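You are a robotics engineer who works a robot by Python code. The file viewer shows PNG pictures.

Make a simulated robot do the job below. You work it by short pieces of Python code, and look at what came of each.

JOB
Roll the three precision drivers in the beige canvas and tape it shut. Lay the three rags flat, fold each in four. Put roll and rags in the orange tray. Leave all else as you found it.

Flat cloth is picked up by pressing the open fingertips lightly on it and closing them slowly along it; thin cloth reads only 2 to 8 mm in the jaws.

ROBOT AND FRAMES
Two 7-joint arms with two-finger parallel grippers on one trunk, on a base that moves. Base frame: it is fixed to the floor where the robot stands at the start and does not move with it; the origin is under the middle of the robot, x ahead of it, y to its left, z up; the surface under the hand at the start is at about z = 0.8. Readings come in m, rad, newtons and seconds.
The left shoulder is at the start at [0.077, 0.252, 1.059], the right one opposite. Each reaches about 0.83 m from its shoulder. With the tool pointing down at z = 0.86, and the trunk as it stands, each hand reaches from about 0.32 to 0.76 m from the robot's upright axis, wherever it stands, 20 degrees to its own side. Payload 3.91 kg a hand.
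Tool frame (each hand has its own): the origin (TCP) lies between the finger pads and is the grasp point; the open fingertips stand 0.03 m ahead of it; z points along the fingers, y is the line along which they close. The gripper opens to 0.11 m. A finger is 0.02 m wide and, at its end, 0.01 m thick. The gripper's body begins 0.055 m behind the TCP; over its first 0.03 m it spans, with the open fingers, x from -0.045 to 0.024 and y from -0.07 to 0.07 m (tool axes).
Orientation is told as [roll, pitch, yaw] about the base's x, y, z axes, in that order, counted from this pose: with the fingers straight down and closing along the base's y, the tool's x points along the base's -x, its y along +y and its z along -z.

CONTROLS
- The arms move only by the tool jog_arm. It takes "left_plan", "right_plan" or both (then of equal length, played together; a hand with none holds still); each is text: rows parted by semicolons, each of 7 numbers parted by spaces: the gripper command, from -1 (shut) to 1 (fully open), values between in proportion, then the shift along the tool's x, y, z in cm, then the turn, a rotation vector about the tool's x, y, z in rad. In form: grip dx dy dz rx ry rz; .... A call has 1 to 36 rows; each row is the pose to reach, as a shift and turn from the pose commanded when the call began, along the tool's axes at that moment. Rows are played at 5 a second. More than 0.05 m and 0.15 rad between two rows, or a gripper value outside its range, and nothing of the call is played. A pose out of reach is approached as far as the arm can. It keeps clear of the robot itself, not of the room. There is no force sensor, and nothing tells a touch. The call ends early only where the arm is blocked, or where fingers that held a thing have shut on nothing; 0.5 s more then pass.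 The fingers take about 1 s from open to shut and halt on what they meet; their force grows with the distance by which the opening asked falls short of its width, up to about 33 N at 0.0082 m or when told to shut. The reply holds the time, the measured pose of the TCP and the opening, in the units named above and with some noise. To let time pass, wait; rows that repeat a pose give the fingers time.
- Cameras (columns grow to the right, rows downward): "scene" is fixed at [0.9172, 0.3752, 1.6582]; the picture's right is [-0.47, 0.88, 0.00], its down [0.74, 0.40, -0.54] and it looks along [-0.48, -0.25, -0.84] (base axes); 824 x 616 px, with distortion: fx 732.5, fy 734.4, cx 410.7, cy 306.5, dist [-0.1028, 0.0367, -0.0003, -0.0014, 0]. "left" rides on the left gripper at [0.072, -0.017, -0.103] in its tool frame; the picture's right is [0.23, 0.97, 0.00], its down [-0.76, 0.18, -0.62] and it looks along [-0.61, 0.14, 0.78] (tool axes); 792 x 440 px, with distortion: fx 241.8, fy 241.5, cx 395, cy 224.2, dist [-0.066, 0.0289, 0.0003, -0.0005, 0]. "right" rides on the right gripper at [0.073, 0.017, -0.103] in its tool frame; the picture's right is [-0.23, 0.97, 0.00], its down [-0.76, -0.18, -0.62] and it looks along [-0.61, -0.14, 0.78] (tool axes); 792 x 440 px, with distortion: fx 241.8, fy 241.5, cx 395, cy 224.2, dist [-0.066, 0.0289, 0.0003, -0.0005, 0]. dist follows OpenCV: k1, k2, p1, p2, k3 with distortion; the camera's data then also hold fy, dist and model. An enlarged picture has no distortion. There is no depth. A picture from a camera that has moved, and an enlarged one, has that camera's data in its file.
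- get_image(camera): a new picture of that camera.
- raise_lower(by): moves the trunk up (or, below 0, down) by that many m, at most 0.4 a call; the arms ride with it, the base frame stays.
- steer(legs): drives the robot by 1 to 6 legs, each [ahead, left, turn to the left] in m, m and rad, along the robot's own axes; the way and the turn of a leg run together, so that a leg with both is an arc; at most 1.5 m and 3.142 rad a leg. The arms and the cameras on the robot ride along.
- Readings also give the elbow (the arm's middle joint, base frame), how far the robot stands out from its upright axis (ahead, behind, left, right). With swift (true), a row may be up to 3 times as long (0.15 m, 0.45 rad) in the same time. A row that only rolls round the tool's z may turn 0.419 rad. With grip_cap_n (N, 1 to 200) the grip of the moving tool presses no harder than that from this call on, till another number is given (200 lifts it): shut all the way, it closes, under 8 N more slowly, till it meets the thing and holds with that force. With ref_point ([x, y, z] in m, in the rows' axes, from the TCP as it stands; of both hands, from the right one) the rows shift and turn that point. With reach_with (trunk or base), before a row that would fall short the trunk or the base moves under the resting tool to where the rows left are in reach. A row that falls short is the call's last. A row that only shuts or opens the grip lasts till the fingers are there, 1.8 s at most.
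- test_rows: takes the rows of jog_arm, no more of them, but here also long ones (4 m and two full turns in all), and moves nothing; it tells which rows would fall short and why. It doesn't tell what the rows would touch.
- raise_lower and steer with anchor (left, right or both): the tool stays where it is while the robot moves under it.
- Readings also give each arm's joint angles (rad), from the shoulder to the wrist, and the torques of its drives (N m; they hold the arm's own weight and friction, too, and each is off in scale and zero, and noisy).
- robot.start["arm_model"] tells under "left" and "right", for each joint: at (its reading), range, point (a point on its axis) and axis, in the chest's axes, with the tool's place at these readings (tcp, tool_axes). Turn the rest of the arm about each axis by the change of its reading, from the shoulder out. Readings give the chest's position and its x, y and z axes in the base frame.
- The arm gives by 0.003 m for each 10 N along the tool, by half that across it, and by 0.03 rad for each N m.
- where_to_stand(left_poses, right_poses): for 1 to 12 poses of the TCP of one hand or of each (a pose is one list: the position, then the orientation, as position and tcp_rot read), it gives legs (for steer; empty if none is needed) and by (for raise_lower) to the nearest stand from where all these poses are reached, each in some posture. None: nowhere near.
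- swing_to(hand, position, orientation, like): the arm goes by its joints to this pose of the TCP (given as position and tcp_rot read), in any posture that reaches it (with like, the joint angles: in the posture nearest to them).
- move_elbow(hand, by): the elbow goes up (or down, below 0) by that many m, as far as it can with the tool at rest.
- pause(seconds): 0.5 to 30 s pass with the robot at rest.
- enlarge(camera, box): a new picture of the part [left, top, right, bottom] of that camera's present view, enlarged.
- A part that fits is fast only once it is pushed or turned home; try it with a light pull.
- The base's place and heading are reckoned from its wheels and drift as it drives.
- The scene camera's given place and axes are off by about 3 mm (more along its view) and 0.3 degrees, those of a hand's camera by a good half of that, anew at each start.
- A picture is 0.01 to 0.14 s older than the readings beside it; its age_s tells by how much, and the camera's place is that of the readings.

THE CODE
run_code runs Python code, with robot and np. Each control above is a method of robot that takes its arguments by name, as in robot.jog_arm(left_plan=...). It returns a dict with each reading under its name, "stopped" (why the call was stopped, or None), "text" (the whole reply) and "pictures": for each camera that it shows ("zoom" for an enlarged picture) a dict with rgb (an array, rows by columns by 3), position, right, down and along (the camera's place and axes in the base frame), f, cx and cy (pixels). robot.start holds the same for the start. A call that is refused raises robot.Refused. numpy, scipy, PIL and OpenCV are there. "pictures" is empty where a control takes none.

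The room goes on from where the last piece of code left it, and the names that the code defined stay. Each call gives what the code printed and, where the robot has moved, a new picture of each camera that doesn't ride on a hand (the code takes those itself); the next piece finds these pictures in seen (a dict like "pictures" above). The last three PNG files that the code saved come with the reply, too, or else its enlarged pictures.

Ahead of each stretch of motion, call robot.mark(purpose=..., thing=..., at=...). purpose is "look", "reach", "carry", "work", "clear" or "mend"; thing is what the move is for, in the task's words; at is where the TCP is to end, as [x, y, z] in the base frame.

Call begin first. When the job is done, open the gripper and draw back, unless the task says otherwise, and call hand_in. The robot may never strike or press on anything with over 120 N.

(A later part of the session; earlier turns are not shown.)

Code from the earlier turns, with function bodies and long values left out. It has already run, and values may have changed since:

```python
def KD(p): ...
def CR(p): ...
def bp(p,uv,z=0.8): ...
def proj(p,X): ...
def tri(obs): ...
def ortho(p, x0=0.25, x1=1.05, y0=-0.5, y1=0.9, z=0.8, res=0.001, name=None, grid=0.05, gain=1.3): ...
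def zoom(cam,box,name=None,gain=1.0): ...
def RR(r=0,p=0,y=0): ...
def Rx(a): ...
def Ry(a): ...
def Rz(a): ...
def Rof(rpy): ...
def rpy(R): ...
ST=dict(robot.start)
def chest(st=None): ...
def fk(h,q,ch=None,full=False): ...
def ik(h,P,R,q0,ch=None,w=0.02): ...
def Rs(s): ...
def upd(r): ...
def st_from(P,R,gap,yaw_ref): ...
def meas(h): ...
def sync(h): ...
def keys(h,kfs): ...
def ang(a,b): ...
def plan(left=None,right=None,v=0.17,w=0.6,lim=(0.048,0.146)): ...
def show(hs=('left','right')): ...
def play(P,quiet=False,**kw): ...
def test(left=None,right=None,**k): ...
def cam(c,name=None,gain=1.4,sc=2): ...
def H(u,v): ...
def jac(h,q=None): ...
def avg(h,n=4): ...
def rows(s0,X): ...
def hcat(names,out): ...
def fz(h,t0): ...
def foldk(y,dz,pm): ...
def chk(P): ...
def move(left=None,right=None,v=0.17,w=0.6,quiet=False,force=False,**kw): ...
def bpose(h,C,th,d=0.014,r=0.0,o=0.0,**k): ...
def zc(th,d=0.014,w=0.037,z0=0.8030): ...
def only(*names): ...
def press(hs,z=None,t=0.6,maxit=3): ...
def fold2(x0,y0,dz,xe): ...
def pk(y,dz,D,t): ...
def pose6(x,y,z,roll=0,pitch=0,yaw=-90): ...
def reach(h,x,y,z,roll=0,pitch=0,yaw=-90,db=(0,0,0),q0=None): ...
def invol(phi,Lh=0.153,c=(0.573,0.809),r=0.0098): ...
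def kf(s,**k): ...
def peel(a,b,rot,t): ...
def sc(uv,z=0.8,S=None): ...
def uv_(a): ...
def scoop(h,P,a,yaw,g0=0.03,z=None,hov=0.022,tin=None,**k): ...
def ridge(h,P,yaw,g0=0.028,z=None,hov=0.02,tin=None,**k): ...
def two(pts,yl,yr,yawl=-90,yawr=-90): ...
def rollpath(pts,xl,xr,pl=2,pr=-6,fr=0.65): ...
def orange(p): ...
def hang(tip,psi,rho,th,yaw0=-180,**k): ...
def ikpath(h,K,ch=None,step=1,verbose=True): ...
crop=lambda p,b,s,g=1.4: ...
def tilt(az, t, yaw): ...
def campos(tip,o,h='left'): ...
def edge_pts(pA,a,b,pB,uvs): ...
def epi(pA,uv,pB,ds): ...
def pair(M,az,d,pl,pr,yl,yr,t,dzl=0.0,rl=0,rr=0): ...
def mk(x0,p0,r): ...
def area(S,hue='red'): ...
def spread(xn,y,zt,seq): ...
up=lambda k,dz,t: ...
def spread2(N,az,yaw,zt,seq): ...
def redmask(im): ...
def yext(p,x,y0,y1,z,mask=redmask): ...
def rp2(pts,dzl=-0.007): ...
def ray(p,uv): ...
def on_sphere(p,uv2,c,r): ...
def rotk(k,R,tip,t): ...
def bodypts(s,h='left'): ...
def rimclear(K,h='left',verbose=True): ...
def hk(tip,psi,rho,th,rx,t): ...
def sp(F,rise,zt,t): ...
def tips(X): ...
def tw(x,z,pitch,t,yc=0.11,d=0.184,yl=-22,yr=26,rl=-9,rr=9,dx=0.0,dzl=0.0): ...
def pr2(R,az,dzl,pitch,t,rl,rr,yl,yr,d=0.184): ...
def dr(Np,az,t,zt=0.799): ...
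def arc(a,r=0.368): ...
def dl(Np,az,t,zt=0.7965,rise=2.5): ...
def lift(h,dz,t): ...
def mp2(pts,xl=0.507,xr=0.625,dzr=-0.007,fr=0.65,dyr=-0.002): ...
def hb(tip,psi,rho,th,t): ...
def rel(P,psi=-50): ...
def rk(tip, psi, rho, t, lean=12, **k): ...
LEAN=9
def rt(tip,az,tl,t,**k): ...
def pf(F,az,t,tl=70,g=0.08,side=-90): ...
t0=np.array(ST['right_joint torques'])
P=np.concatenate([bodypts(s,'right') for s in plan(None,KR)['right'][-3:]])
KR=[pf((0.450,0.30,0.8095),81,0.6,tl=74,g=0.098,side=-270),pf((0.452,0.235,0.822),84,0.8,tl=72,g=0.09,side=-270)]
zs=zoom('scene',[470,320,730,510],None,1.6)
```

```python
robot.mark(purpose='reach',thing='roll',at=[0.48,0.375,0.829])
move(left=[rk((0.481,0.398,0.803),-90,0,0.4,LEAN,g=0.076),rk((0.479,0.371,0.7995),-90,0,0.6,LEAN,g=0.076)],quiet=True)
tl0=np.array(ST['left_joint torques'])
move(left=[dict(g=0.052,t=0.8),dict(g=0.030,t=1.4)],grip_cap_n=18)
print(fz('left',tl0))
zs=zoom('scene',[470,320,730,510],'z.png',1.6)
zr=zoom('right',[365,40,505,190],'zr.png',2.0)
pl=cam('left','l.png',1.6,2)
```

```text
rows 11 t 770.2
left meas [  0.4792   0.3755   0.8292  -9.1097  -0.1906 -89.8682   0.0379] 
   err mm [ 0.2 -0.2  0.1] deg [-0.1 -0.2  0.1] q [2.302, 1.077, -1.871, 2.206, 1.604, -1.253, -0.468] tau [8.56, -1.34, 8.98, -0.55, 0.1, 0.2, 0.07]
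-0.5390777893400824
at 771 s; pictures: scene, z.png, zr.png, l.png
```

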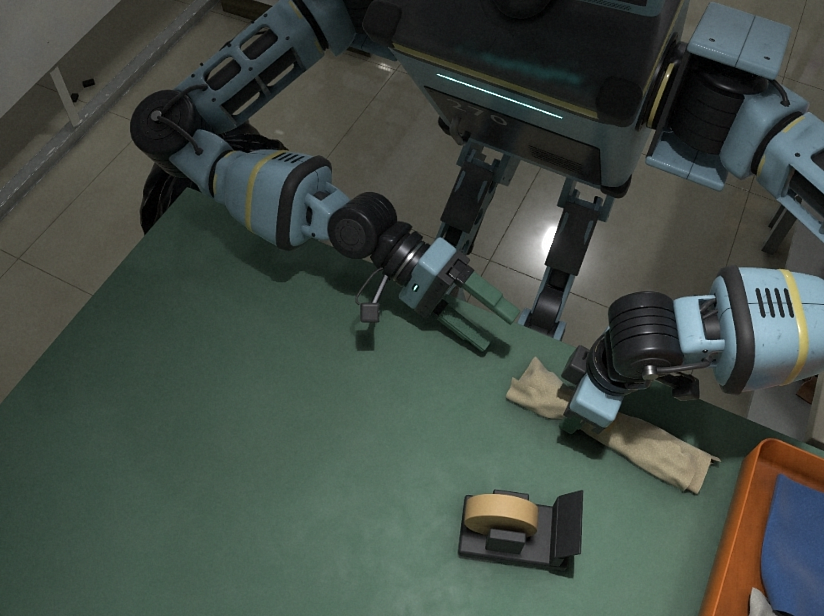

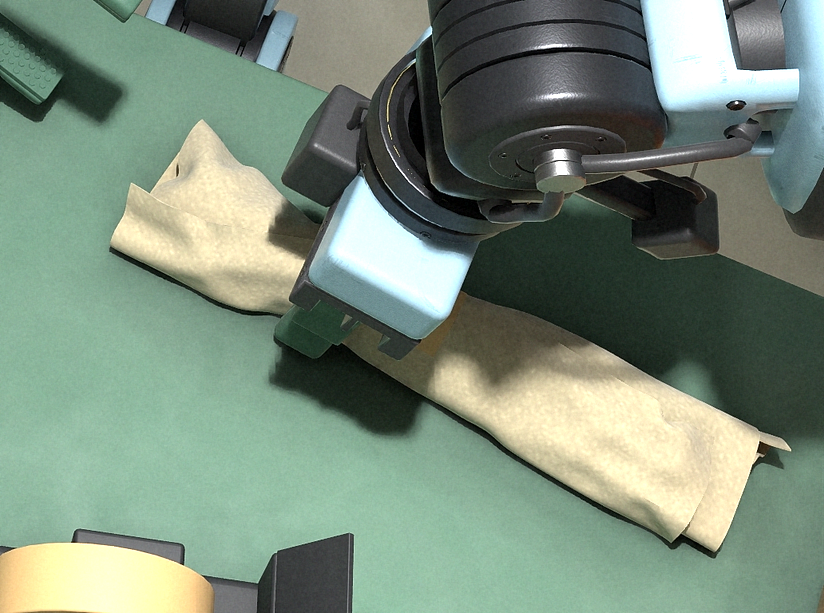

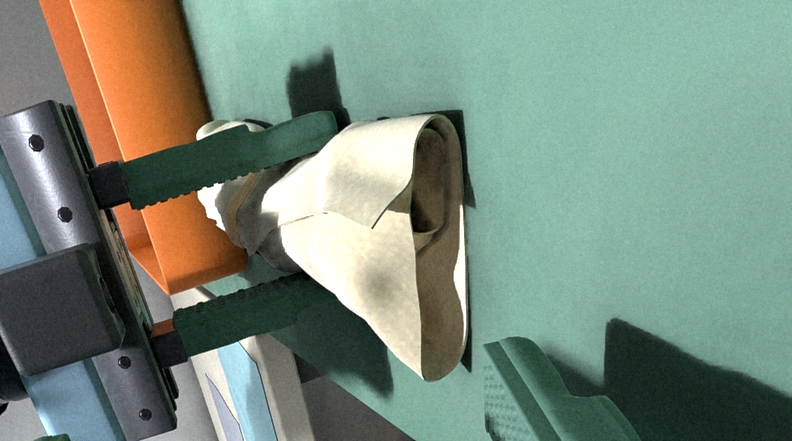

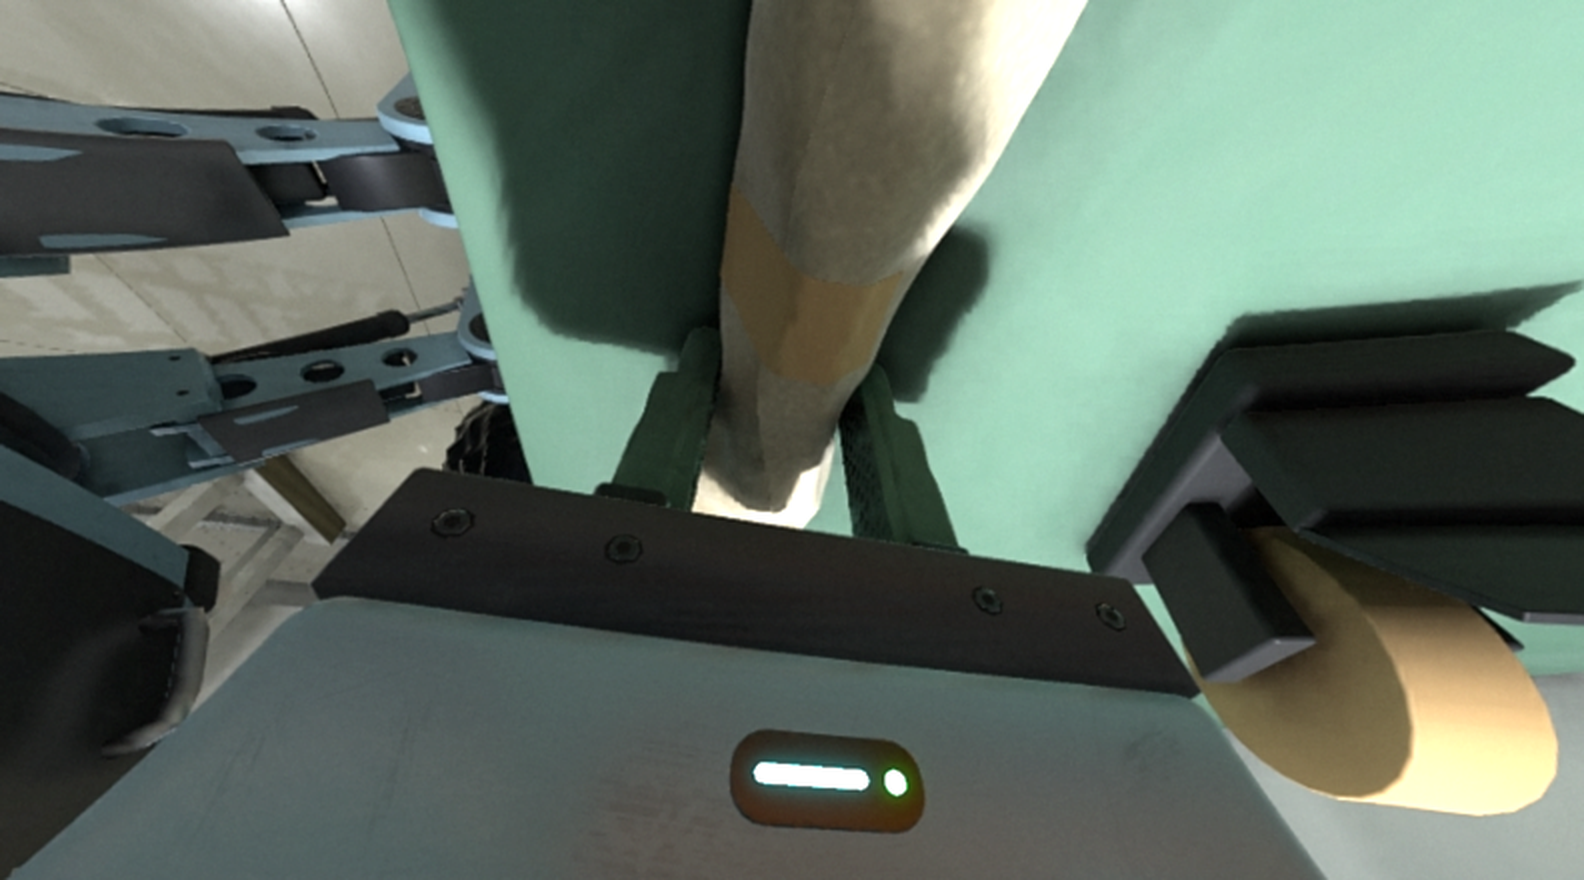

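```python
robot.mark(purpose='carry',thing='roll',at=[0.63,0.81,0.84])
move(left=[dict(g=0.0,t=0.4),rk((0.479,0.371,0.8195),-90,0,0.8,LEAN)])
zs=zoom('scene',[470,320,730,510],'z.png',1.6)
zr=zoom('right',[345,40,505,190],'zr.png',2.0)
pl=cam('left','l.png',1.6,2)
print(ST['left_opening'] if 'left_opening' in ST else [k for k in ST if 'left' in k])
```

```text
rows 6 t 773.5
left meas [  0.4792   0.3748   0.8511  -9.2819   0.0019 -90.0118   0.0204] 
   err mm [ 0.2 -0.9  2. ] deg [-0.3  0.  -0. ] q [2.334, 1.082, -1.834, 2.206, 1.66, -1.295, -0.476] tau [7.58, -1.62, 8.02, -0.87, 0.12, 0.05, 0.03]
['left_position', 'left_tcp_rot', 'left_finger_gap', 'left_joint angles', 'left_joint torques', 'left_elbow', 'trunk travel left (down, up)', "left joints allow a turn about the tool's z of", 'left hand out of reach, approached as far as the arm can', 'stopped in row 7 (left hand)']
at 774 s; pictures: scene, z.png, zr.png, l.png
```

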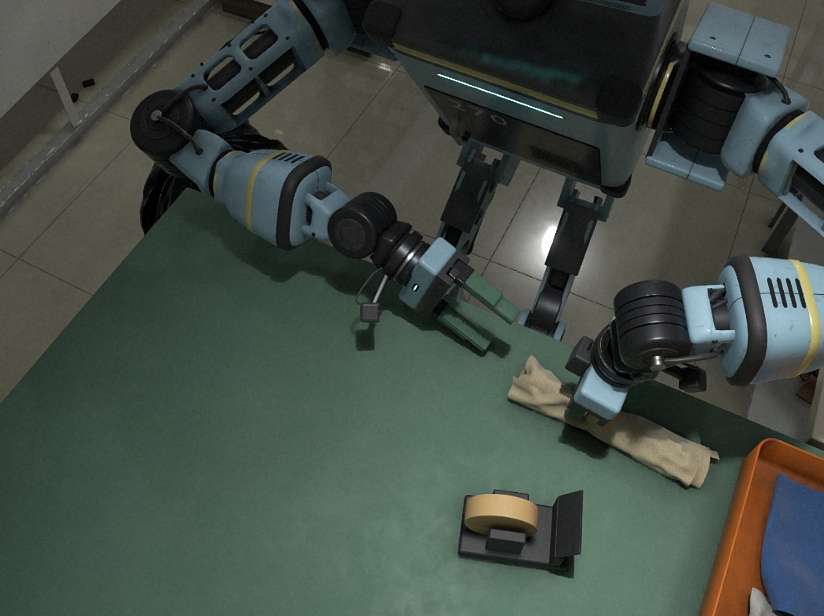

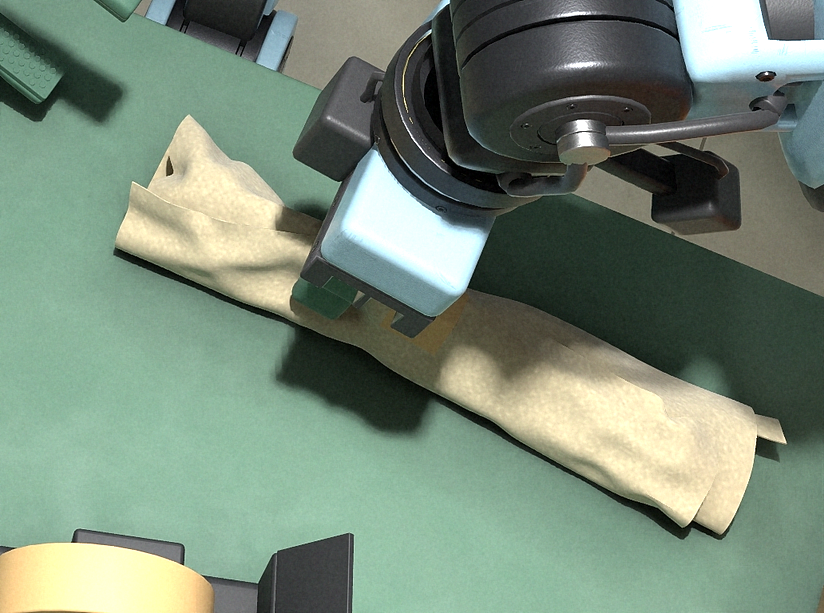

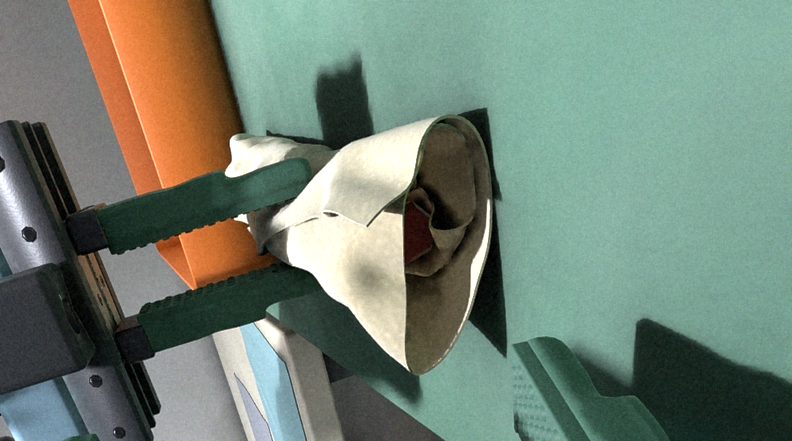

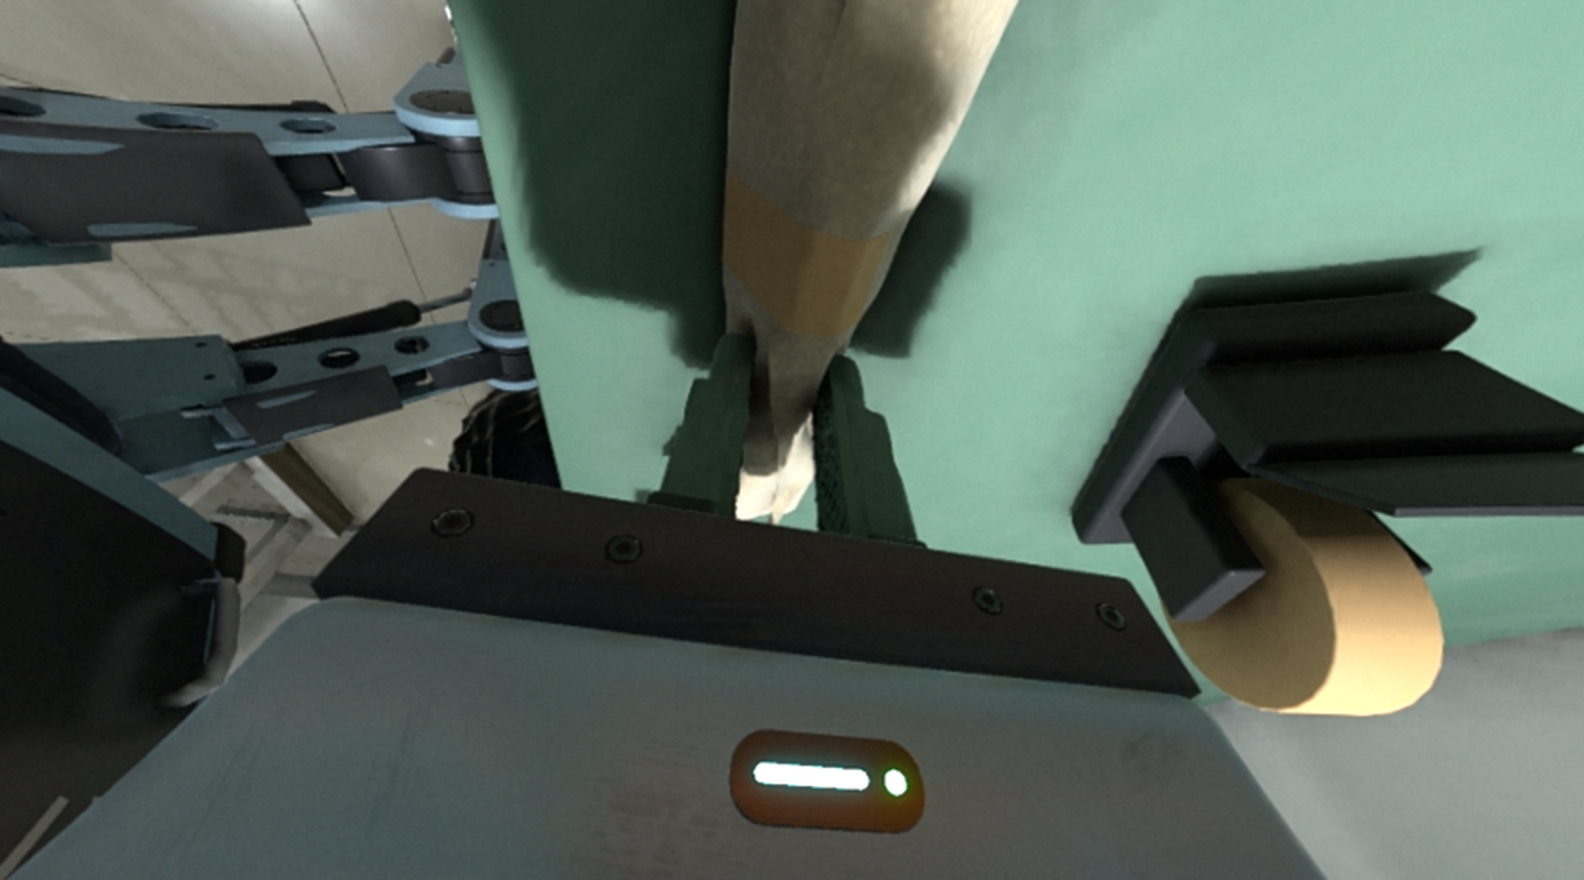

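```python
move(left=[rk((0.479,0.371,0.85),-90,0,1.0,LEAN)],grip_cap_n=22)
zs=zoom('scene',[470,320,730,510],'z.png',1.6)
zr=zoom('right',[325,40,505,190],'zr.png',2.0)
pl=cam('left','l.png',1.6,2)
```

```text
rows 5 t 775.1
left meas [  0.4788   0.3752   0.8796  -8.9954   0.0599 -90.0209   0.0202] 
   err mm [-0.2 -0.5 -0. ] deg [ 0.   0.1 -0. ] q [2.409, 1.082, -1.822, 2.208, 1.733, -1.346, -0.478] tau [8.84, -3.21, 9.3, -1.3, 0.17, 0.15, 0.08]
at 775 s; pictures: scene, z.png, zr.png, l.png
```

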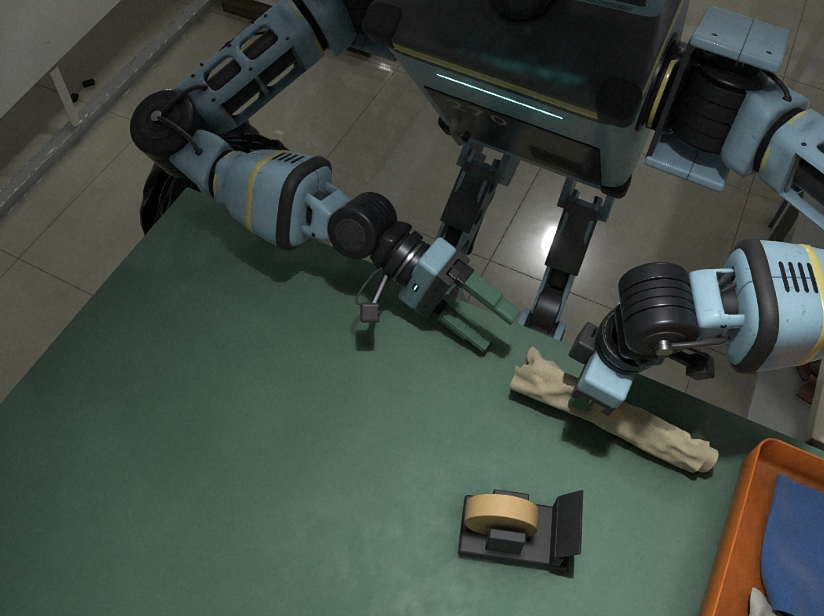

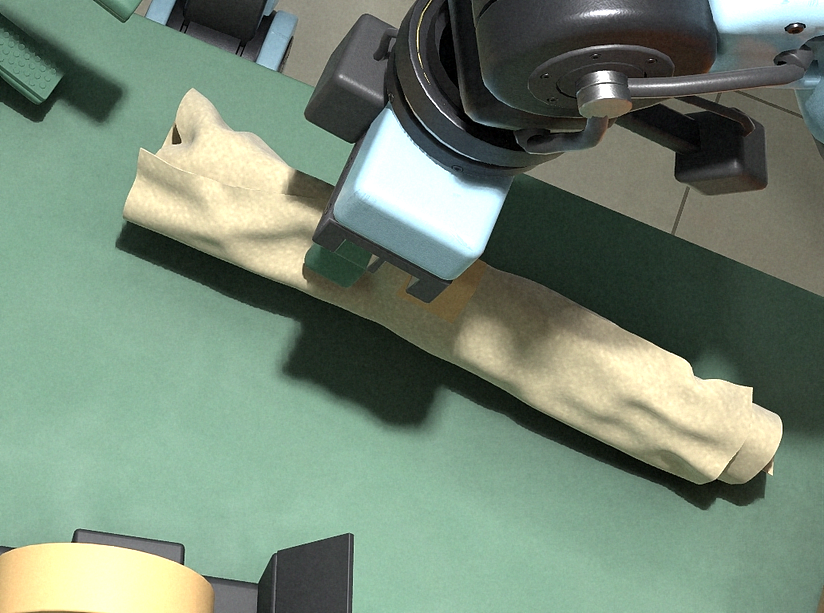

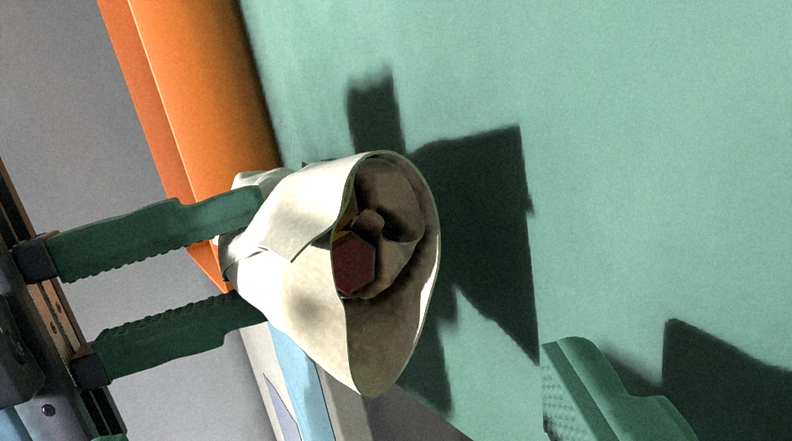

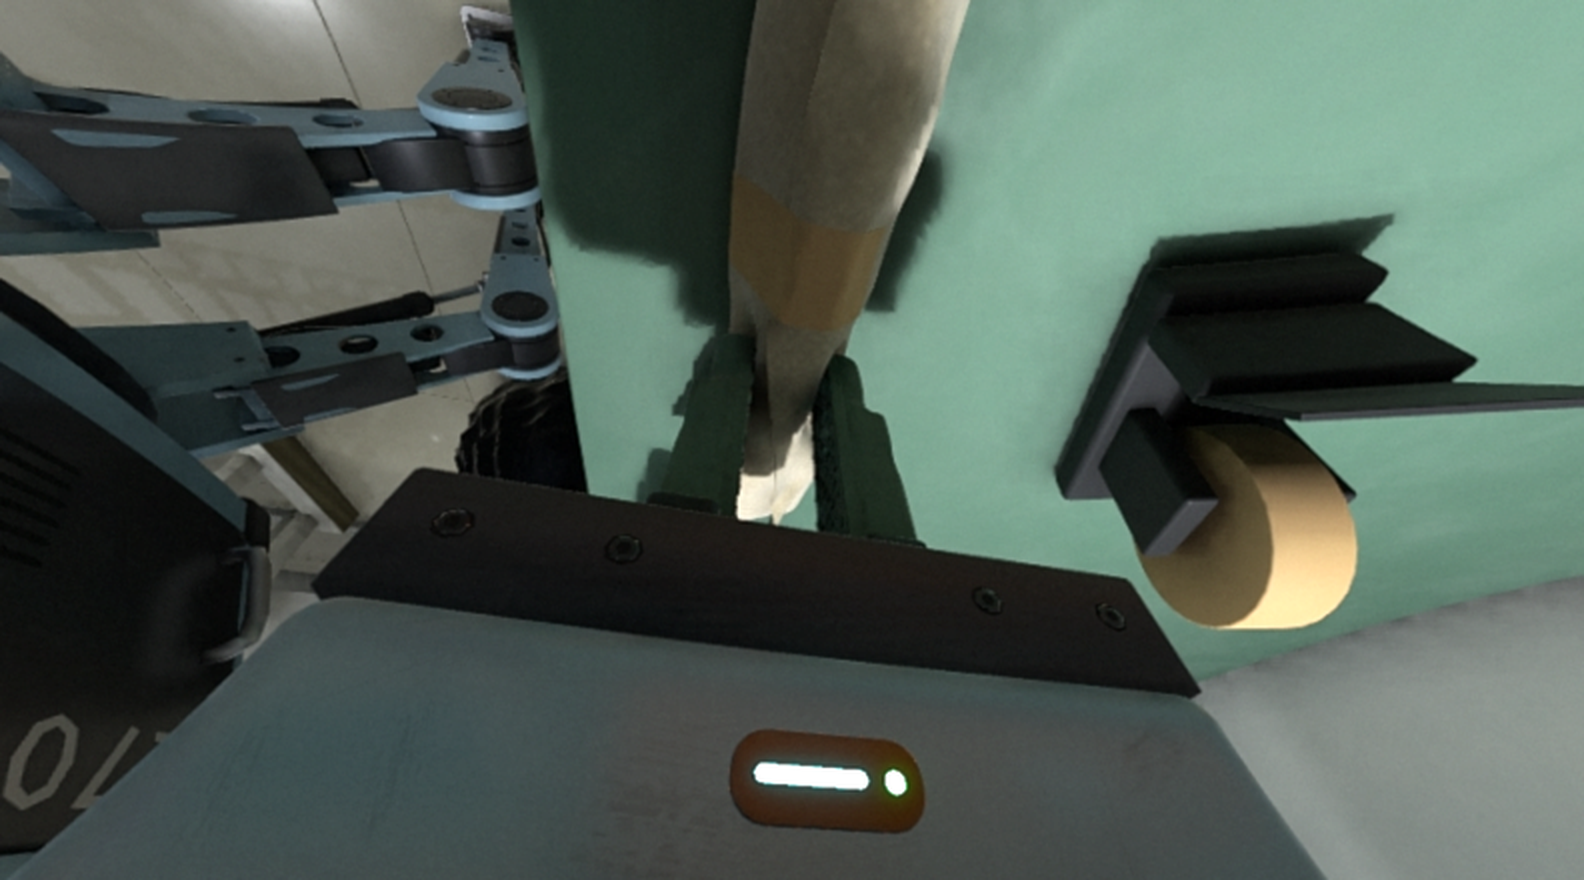

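```python
KL=[rk((0.484,0.395,0.912),-89,0,0.8,LEAN),rk((0.52,0.56,0.93),-68,0,1.4,LEAN),rk((0.61,0.74,0.925),-22,2,1.6,LEAN),rk((0.655,0.808,0.895),0,4,1.0,LEAN)]
KR=[pf((0.46,0.17,0.85),84,0.8,tl=64,g=0.09,side=-268),pf((0.49,0.0,0.915),80,1.4,tl=35,g=0.08,side=-245),dict(tip=[0.50,-0.14,0.965],roll=8,pitch=-6,yaw=-145,g=0.08,t=1.6),dict(tip=[0.49,-0.17,0.97],roll=2,pitch=-6,yaw=-140,g=0.08,t=1.0)]
print(chk(plan(KL,KR)));rimclear(KL);ikpath('left',KL,step=4)
```

```text
every row is in reach
rim clearance mm [170 179 190 197 191 180 163 141 119  98  83  75  73  73  77  83  95 109 124 139 153 166 173 173 170]
0 [  0.48   0.38   0.88  -9.    -0.   -90.  ] [ 2.39  1.08 -1.83  2.2   1.72 -1.33 -0.48] 0.0 0.0
4 [  0.48   0.4    0.94  -9.    -0.16 -88.99] [ 2.51  1.13 -1.76  2.15  1.86 -1.47 -0.55] 0.0 0.0
8 [  0.5    0.48   0.96  -8.76  -1.62 -79.65] [ 2.54  1.29 -1.76  2.03  1.85 -1.58 -0.65] 0.0 0.0
12 [  0.53   0.59   0.96  -8.03  -4.07 -63.3 ] [ 2.55  1.38 -1.77  1.78  1.79 -1.63 -0.69] 0.0 0.0
16 [  0.57   0.68   0.96  -4.7   -7.68 -39.41] [ 2.53  1.32 -1.79  1.43  1.71 -1.59 -0.58] 0.0 0.0
20 [  0.62   0.76   0.95  -0.38  -9.09 -16.83] [ 2.47  1.16 -1.82  1.    1.69 -1.53 -0.46] 0.0 0.0
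24 [ 0.65  0.81  0.92  3.95 -9.02 -0.63] [ 2.33  0.93 -1.82  0.49  1.71 -1.45 -0.45] 0.0 0.0
at 775 s; pictures: scene
```

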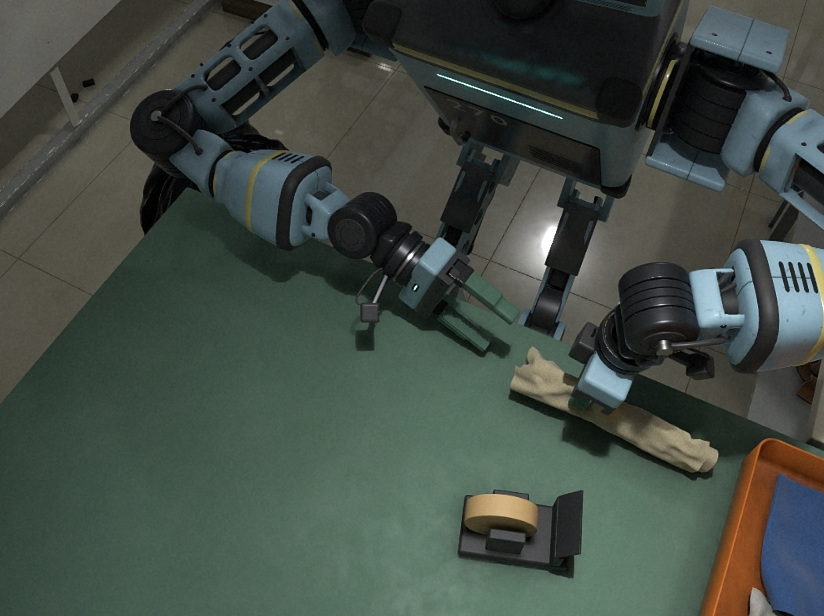

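```python
move(left=KL,right=KR)
pl=cam('left','l.png',1.3,2)
ortho(pl,0.38,0.90,0.55,1.03,0.808,0.0005,'o.png',0.05,1.3)
```

```text
rows 24 t 780.6
left meas [ 0.6504  0.8051  0.9235  3.9029 -9.0424 -0.6807  0.0202] 
   err mm [ 0.1 -0.8 -1.1] deg [-0.  -0.  -0.1] q [2.323, 0.937, -1.761, 0.51, 1.667, -1.47, -0.442] tau [12.13, -3.73, 4.79, -0.82, -0.01, 0.17, 0.1]
right meas [   0.4865   -0.1714    0.9993    2.0376   -5.9937 -140.1411    0.0792] 
   err mm [-0.4 -0.4 -0.5] deg [ 0.   0.  -0.1] q [2.646, 1.171, -1.698, 2.142, -1.293, 1.658, 0.284] tau [10.64, -4.6, 7.27, -3.09, 0.0, -0.04, -0.15]
at 781 s; pictures: scene, l.png, o.png
```

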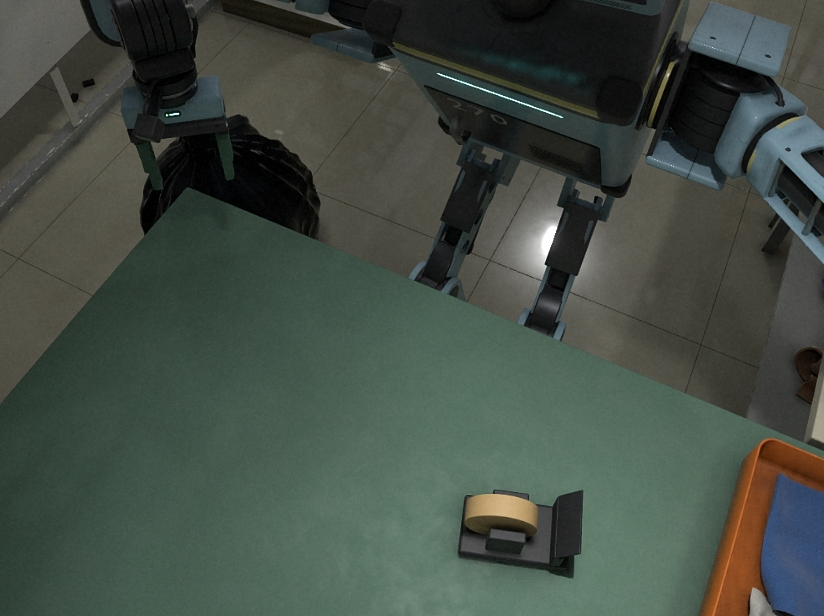

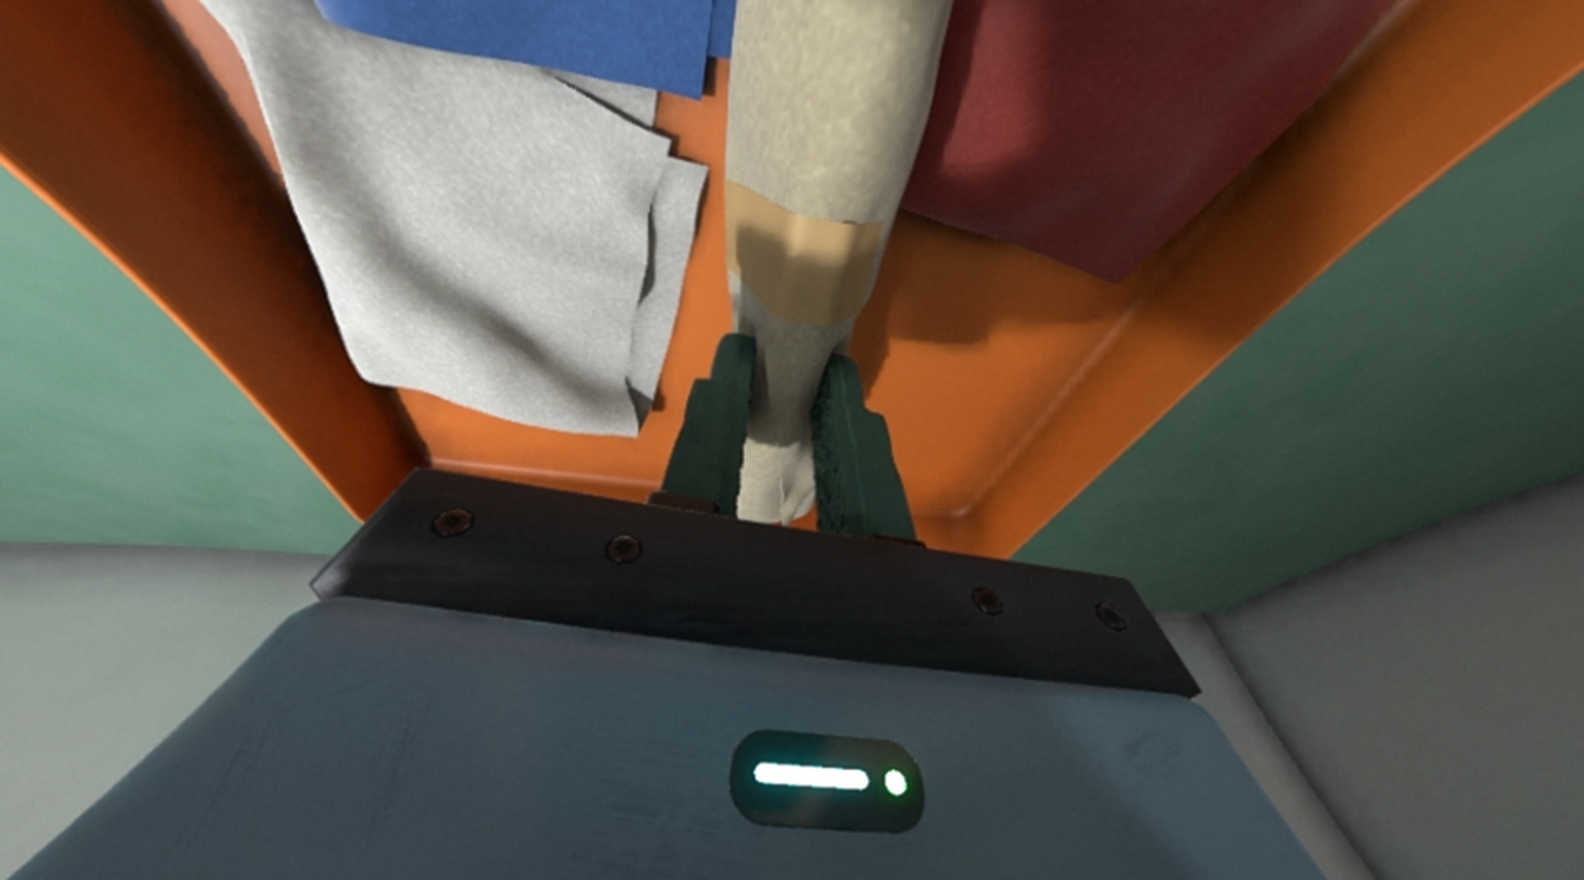

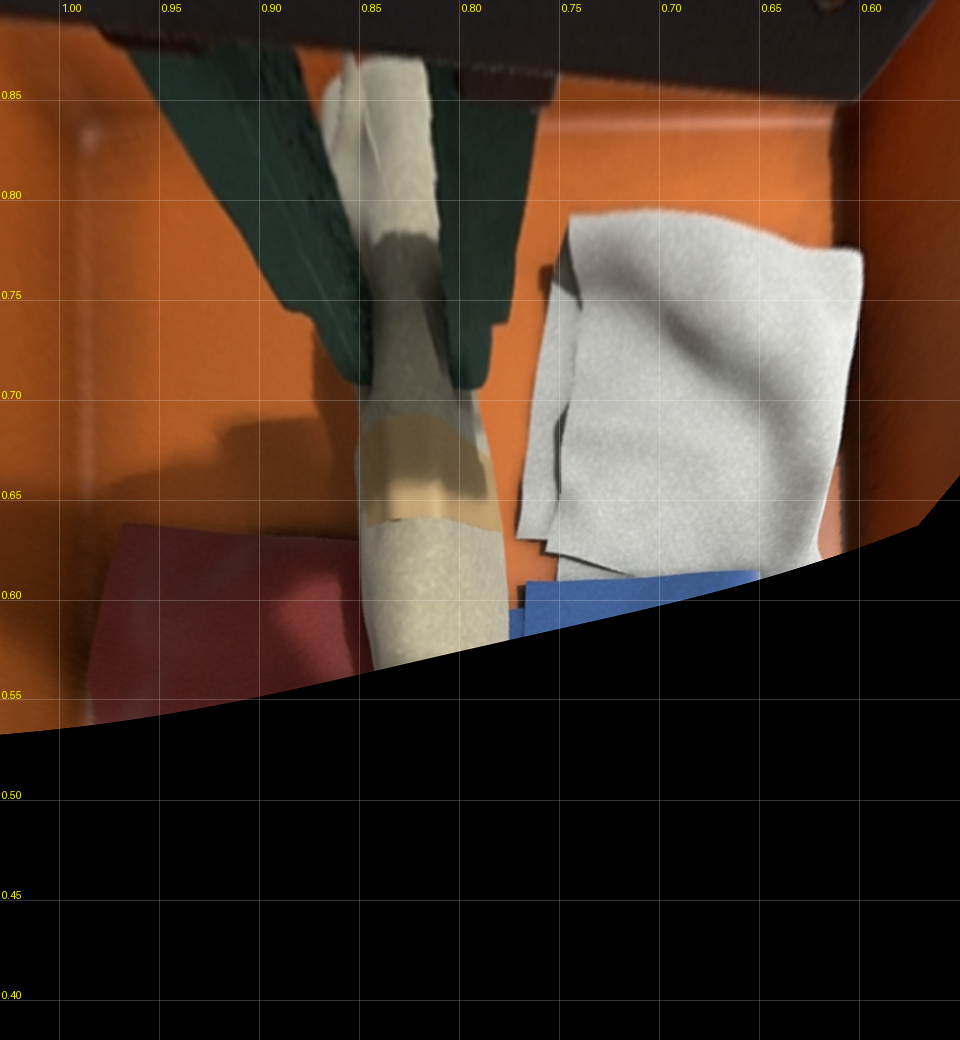

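```python
K=[rk((0.660,0.807,0.85),0,3,0.6,LEAN),rk((0.661,0.807,0.827),0,2,0.8,LEAN)]
tl0=np.array(ST['left_joint torques'])
move(left=K)
print(fz('left',tl0))
pl=cam('left','l.png',1.3,2)
```

```text
rows 7 t 782.7
left meas [ 0.6563  0.8045  0.8563  1.984  -8.7843 -0.5099  0.0202] 
   err mm [-0.  -1.5 -0.3] deg [ 0.   0.2 -0.2] q [2.15, 0.866, -1.686, 0.349, 1.723, -1.388, -0.532] tau [11.44, 0.18, 3.23, -0.88, 0.06, 0.21, 0.12]
1.9364757314966332
at 783 s; pictures: scene, l.png
```

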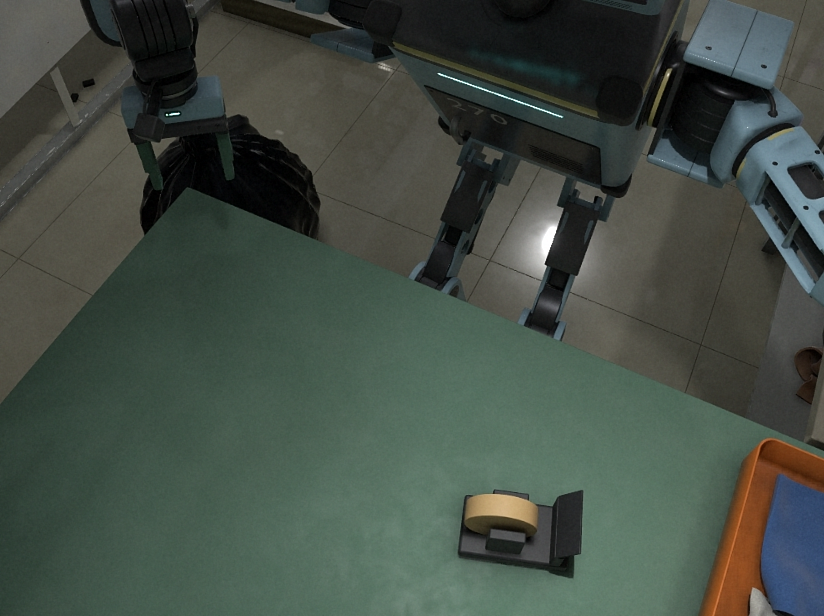

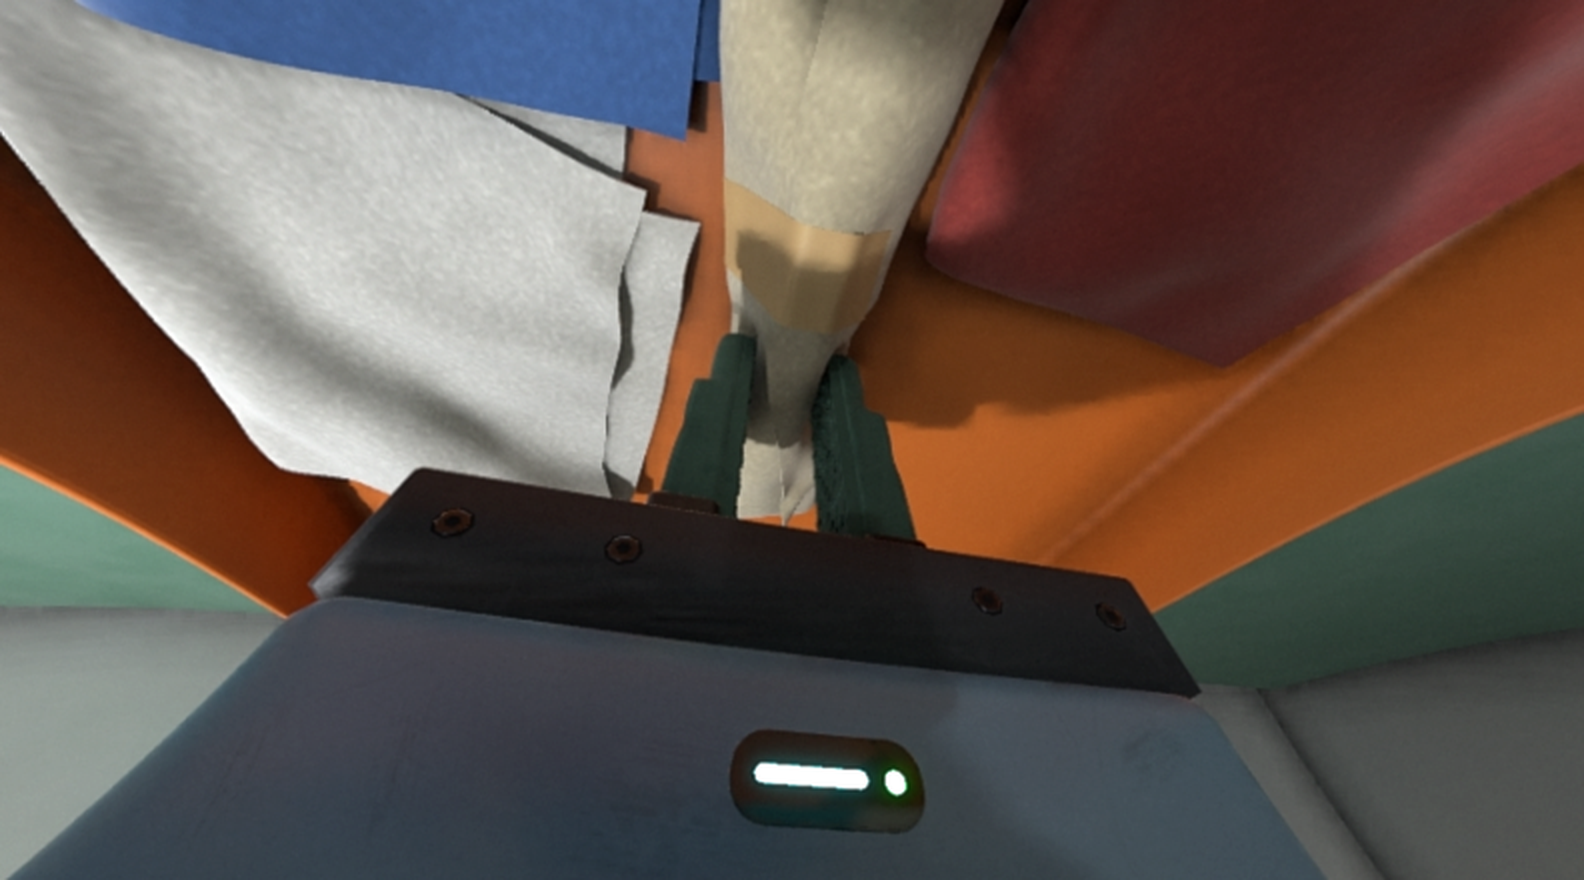

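```python
robot.mark(purpose='clear',thing='roll',at=[0.535,0.76,1.05])
K=[rk((0.661,0.807,0.8255),0,2,0.4,LEAN,g=0.021),dict(g=0.05,t=0.8),rk((0.652,0.804,0.88),0,3,0.6,LEAN,g=0.07),dict(tip=[0.54,0.76,1.02],roll=4,pitch=-2,yaw=-4,g=0.09,t=1.4)]
move(left=K)
pl=cam('left','l.png',1.2,2)
zl=zoom('left',[220,0,600,260],'zl.png',1.2)
ortho(pl,0.38,0.90,0.55,1.03,0.812,0.0005,'o.png',0.05,1.3)
```

```text
rows 16 t 786.9
left meas [ 0.5389  0.7579  1.0489  3.7651 -2.1401 -3.7303  0.0893] 
   err mm [-0.1 -0.  -1. ] deg [-0.2 -0.1  0.3] q [2.78, 1.244, -1.854, 1.176, 1.564, -1.901, -0.175] tau [7.82, -13.04, 8.66, -0.7, 0.07, -0.03, 0.0]
at 787 s; pictures: scene, l.png, zl.png, o.png
```

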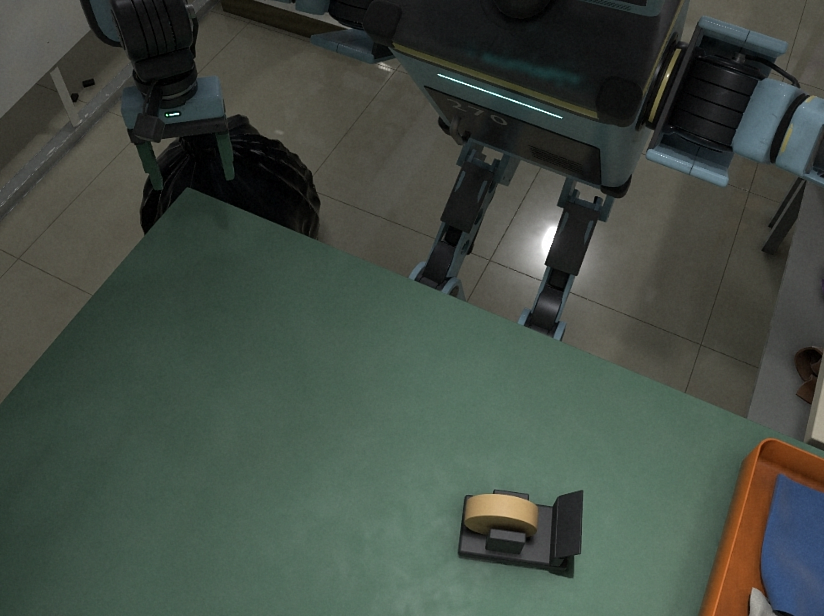

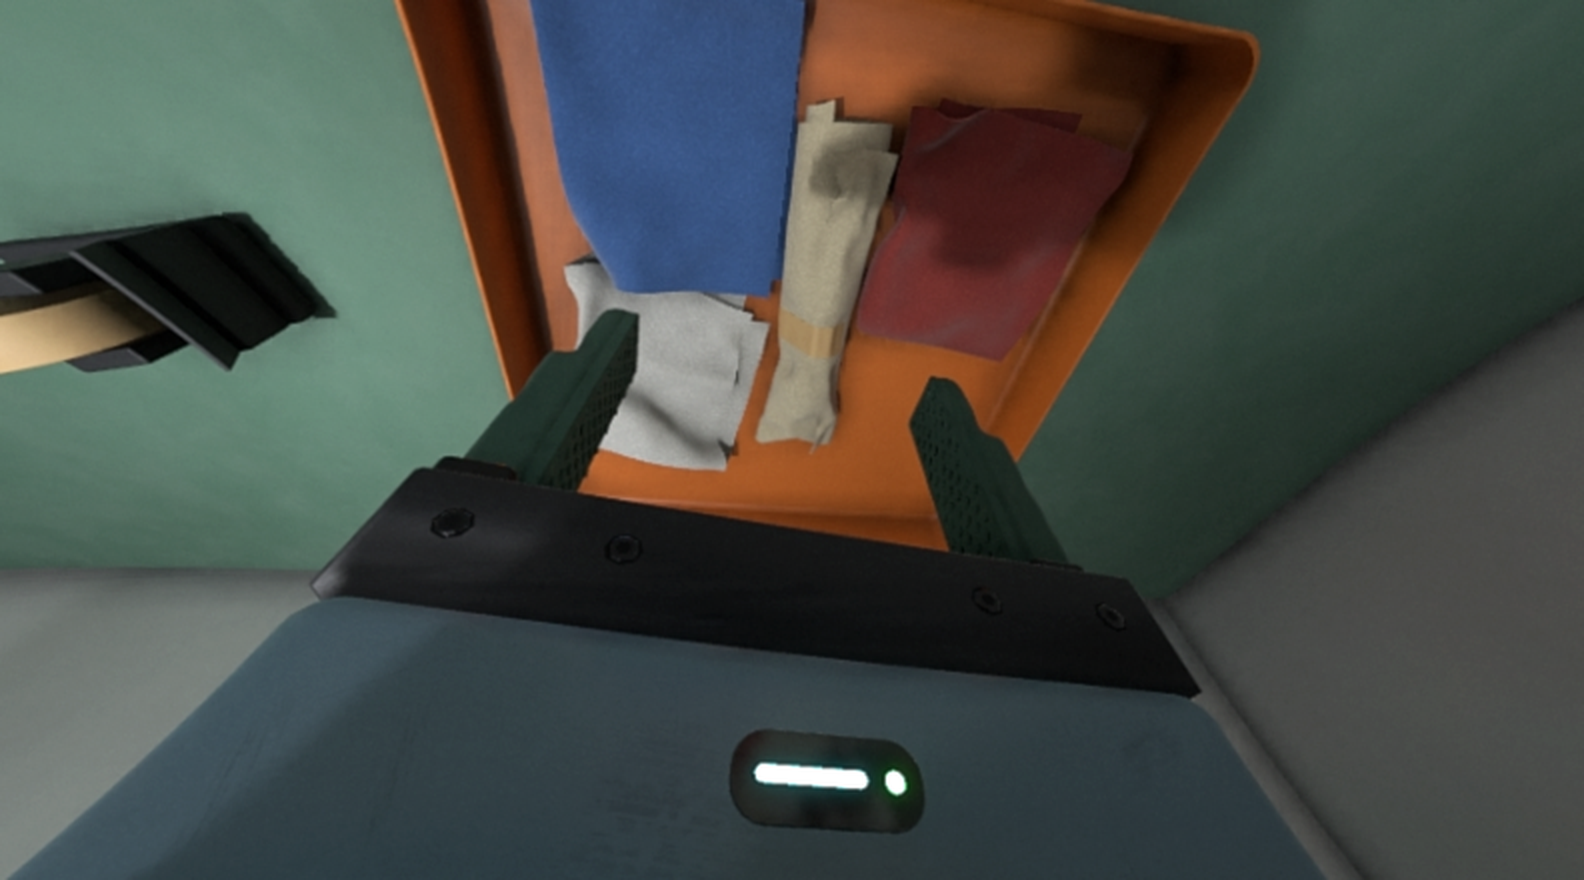

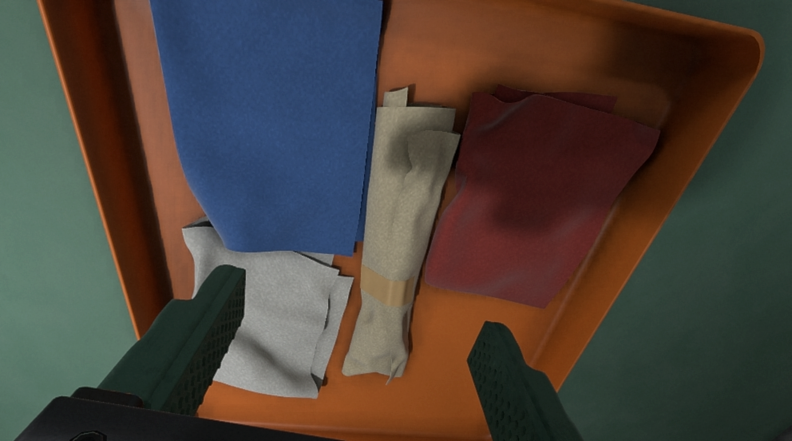

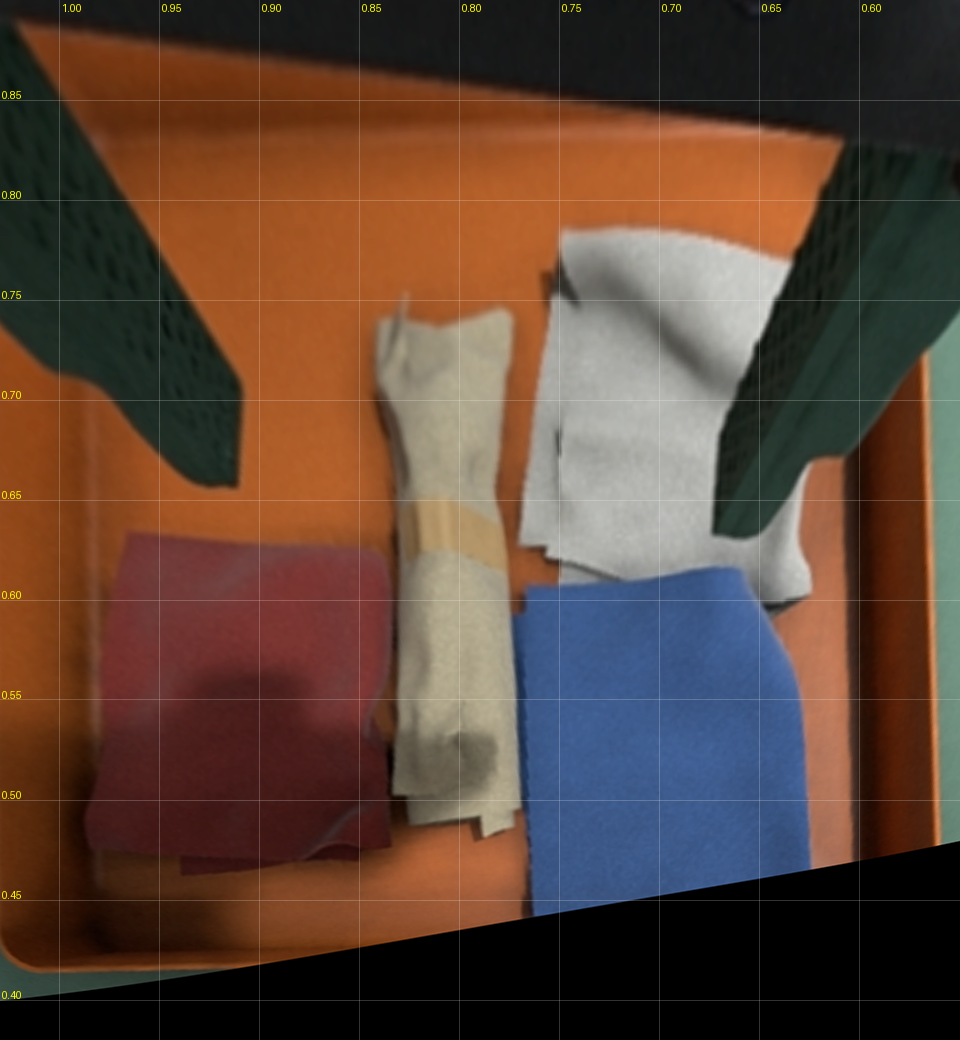

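```python
za=zoom('left',[265,90,395,245],'za.png',1.4)
zb=zoom('left',[360,40,470,235],'zb.png',1.4)
zs=zoom('scene',[724,536,824,616],'z.png',1.6)
```

```text
at 787 s; pictures: za.png, zb.png, z.png
```

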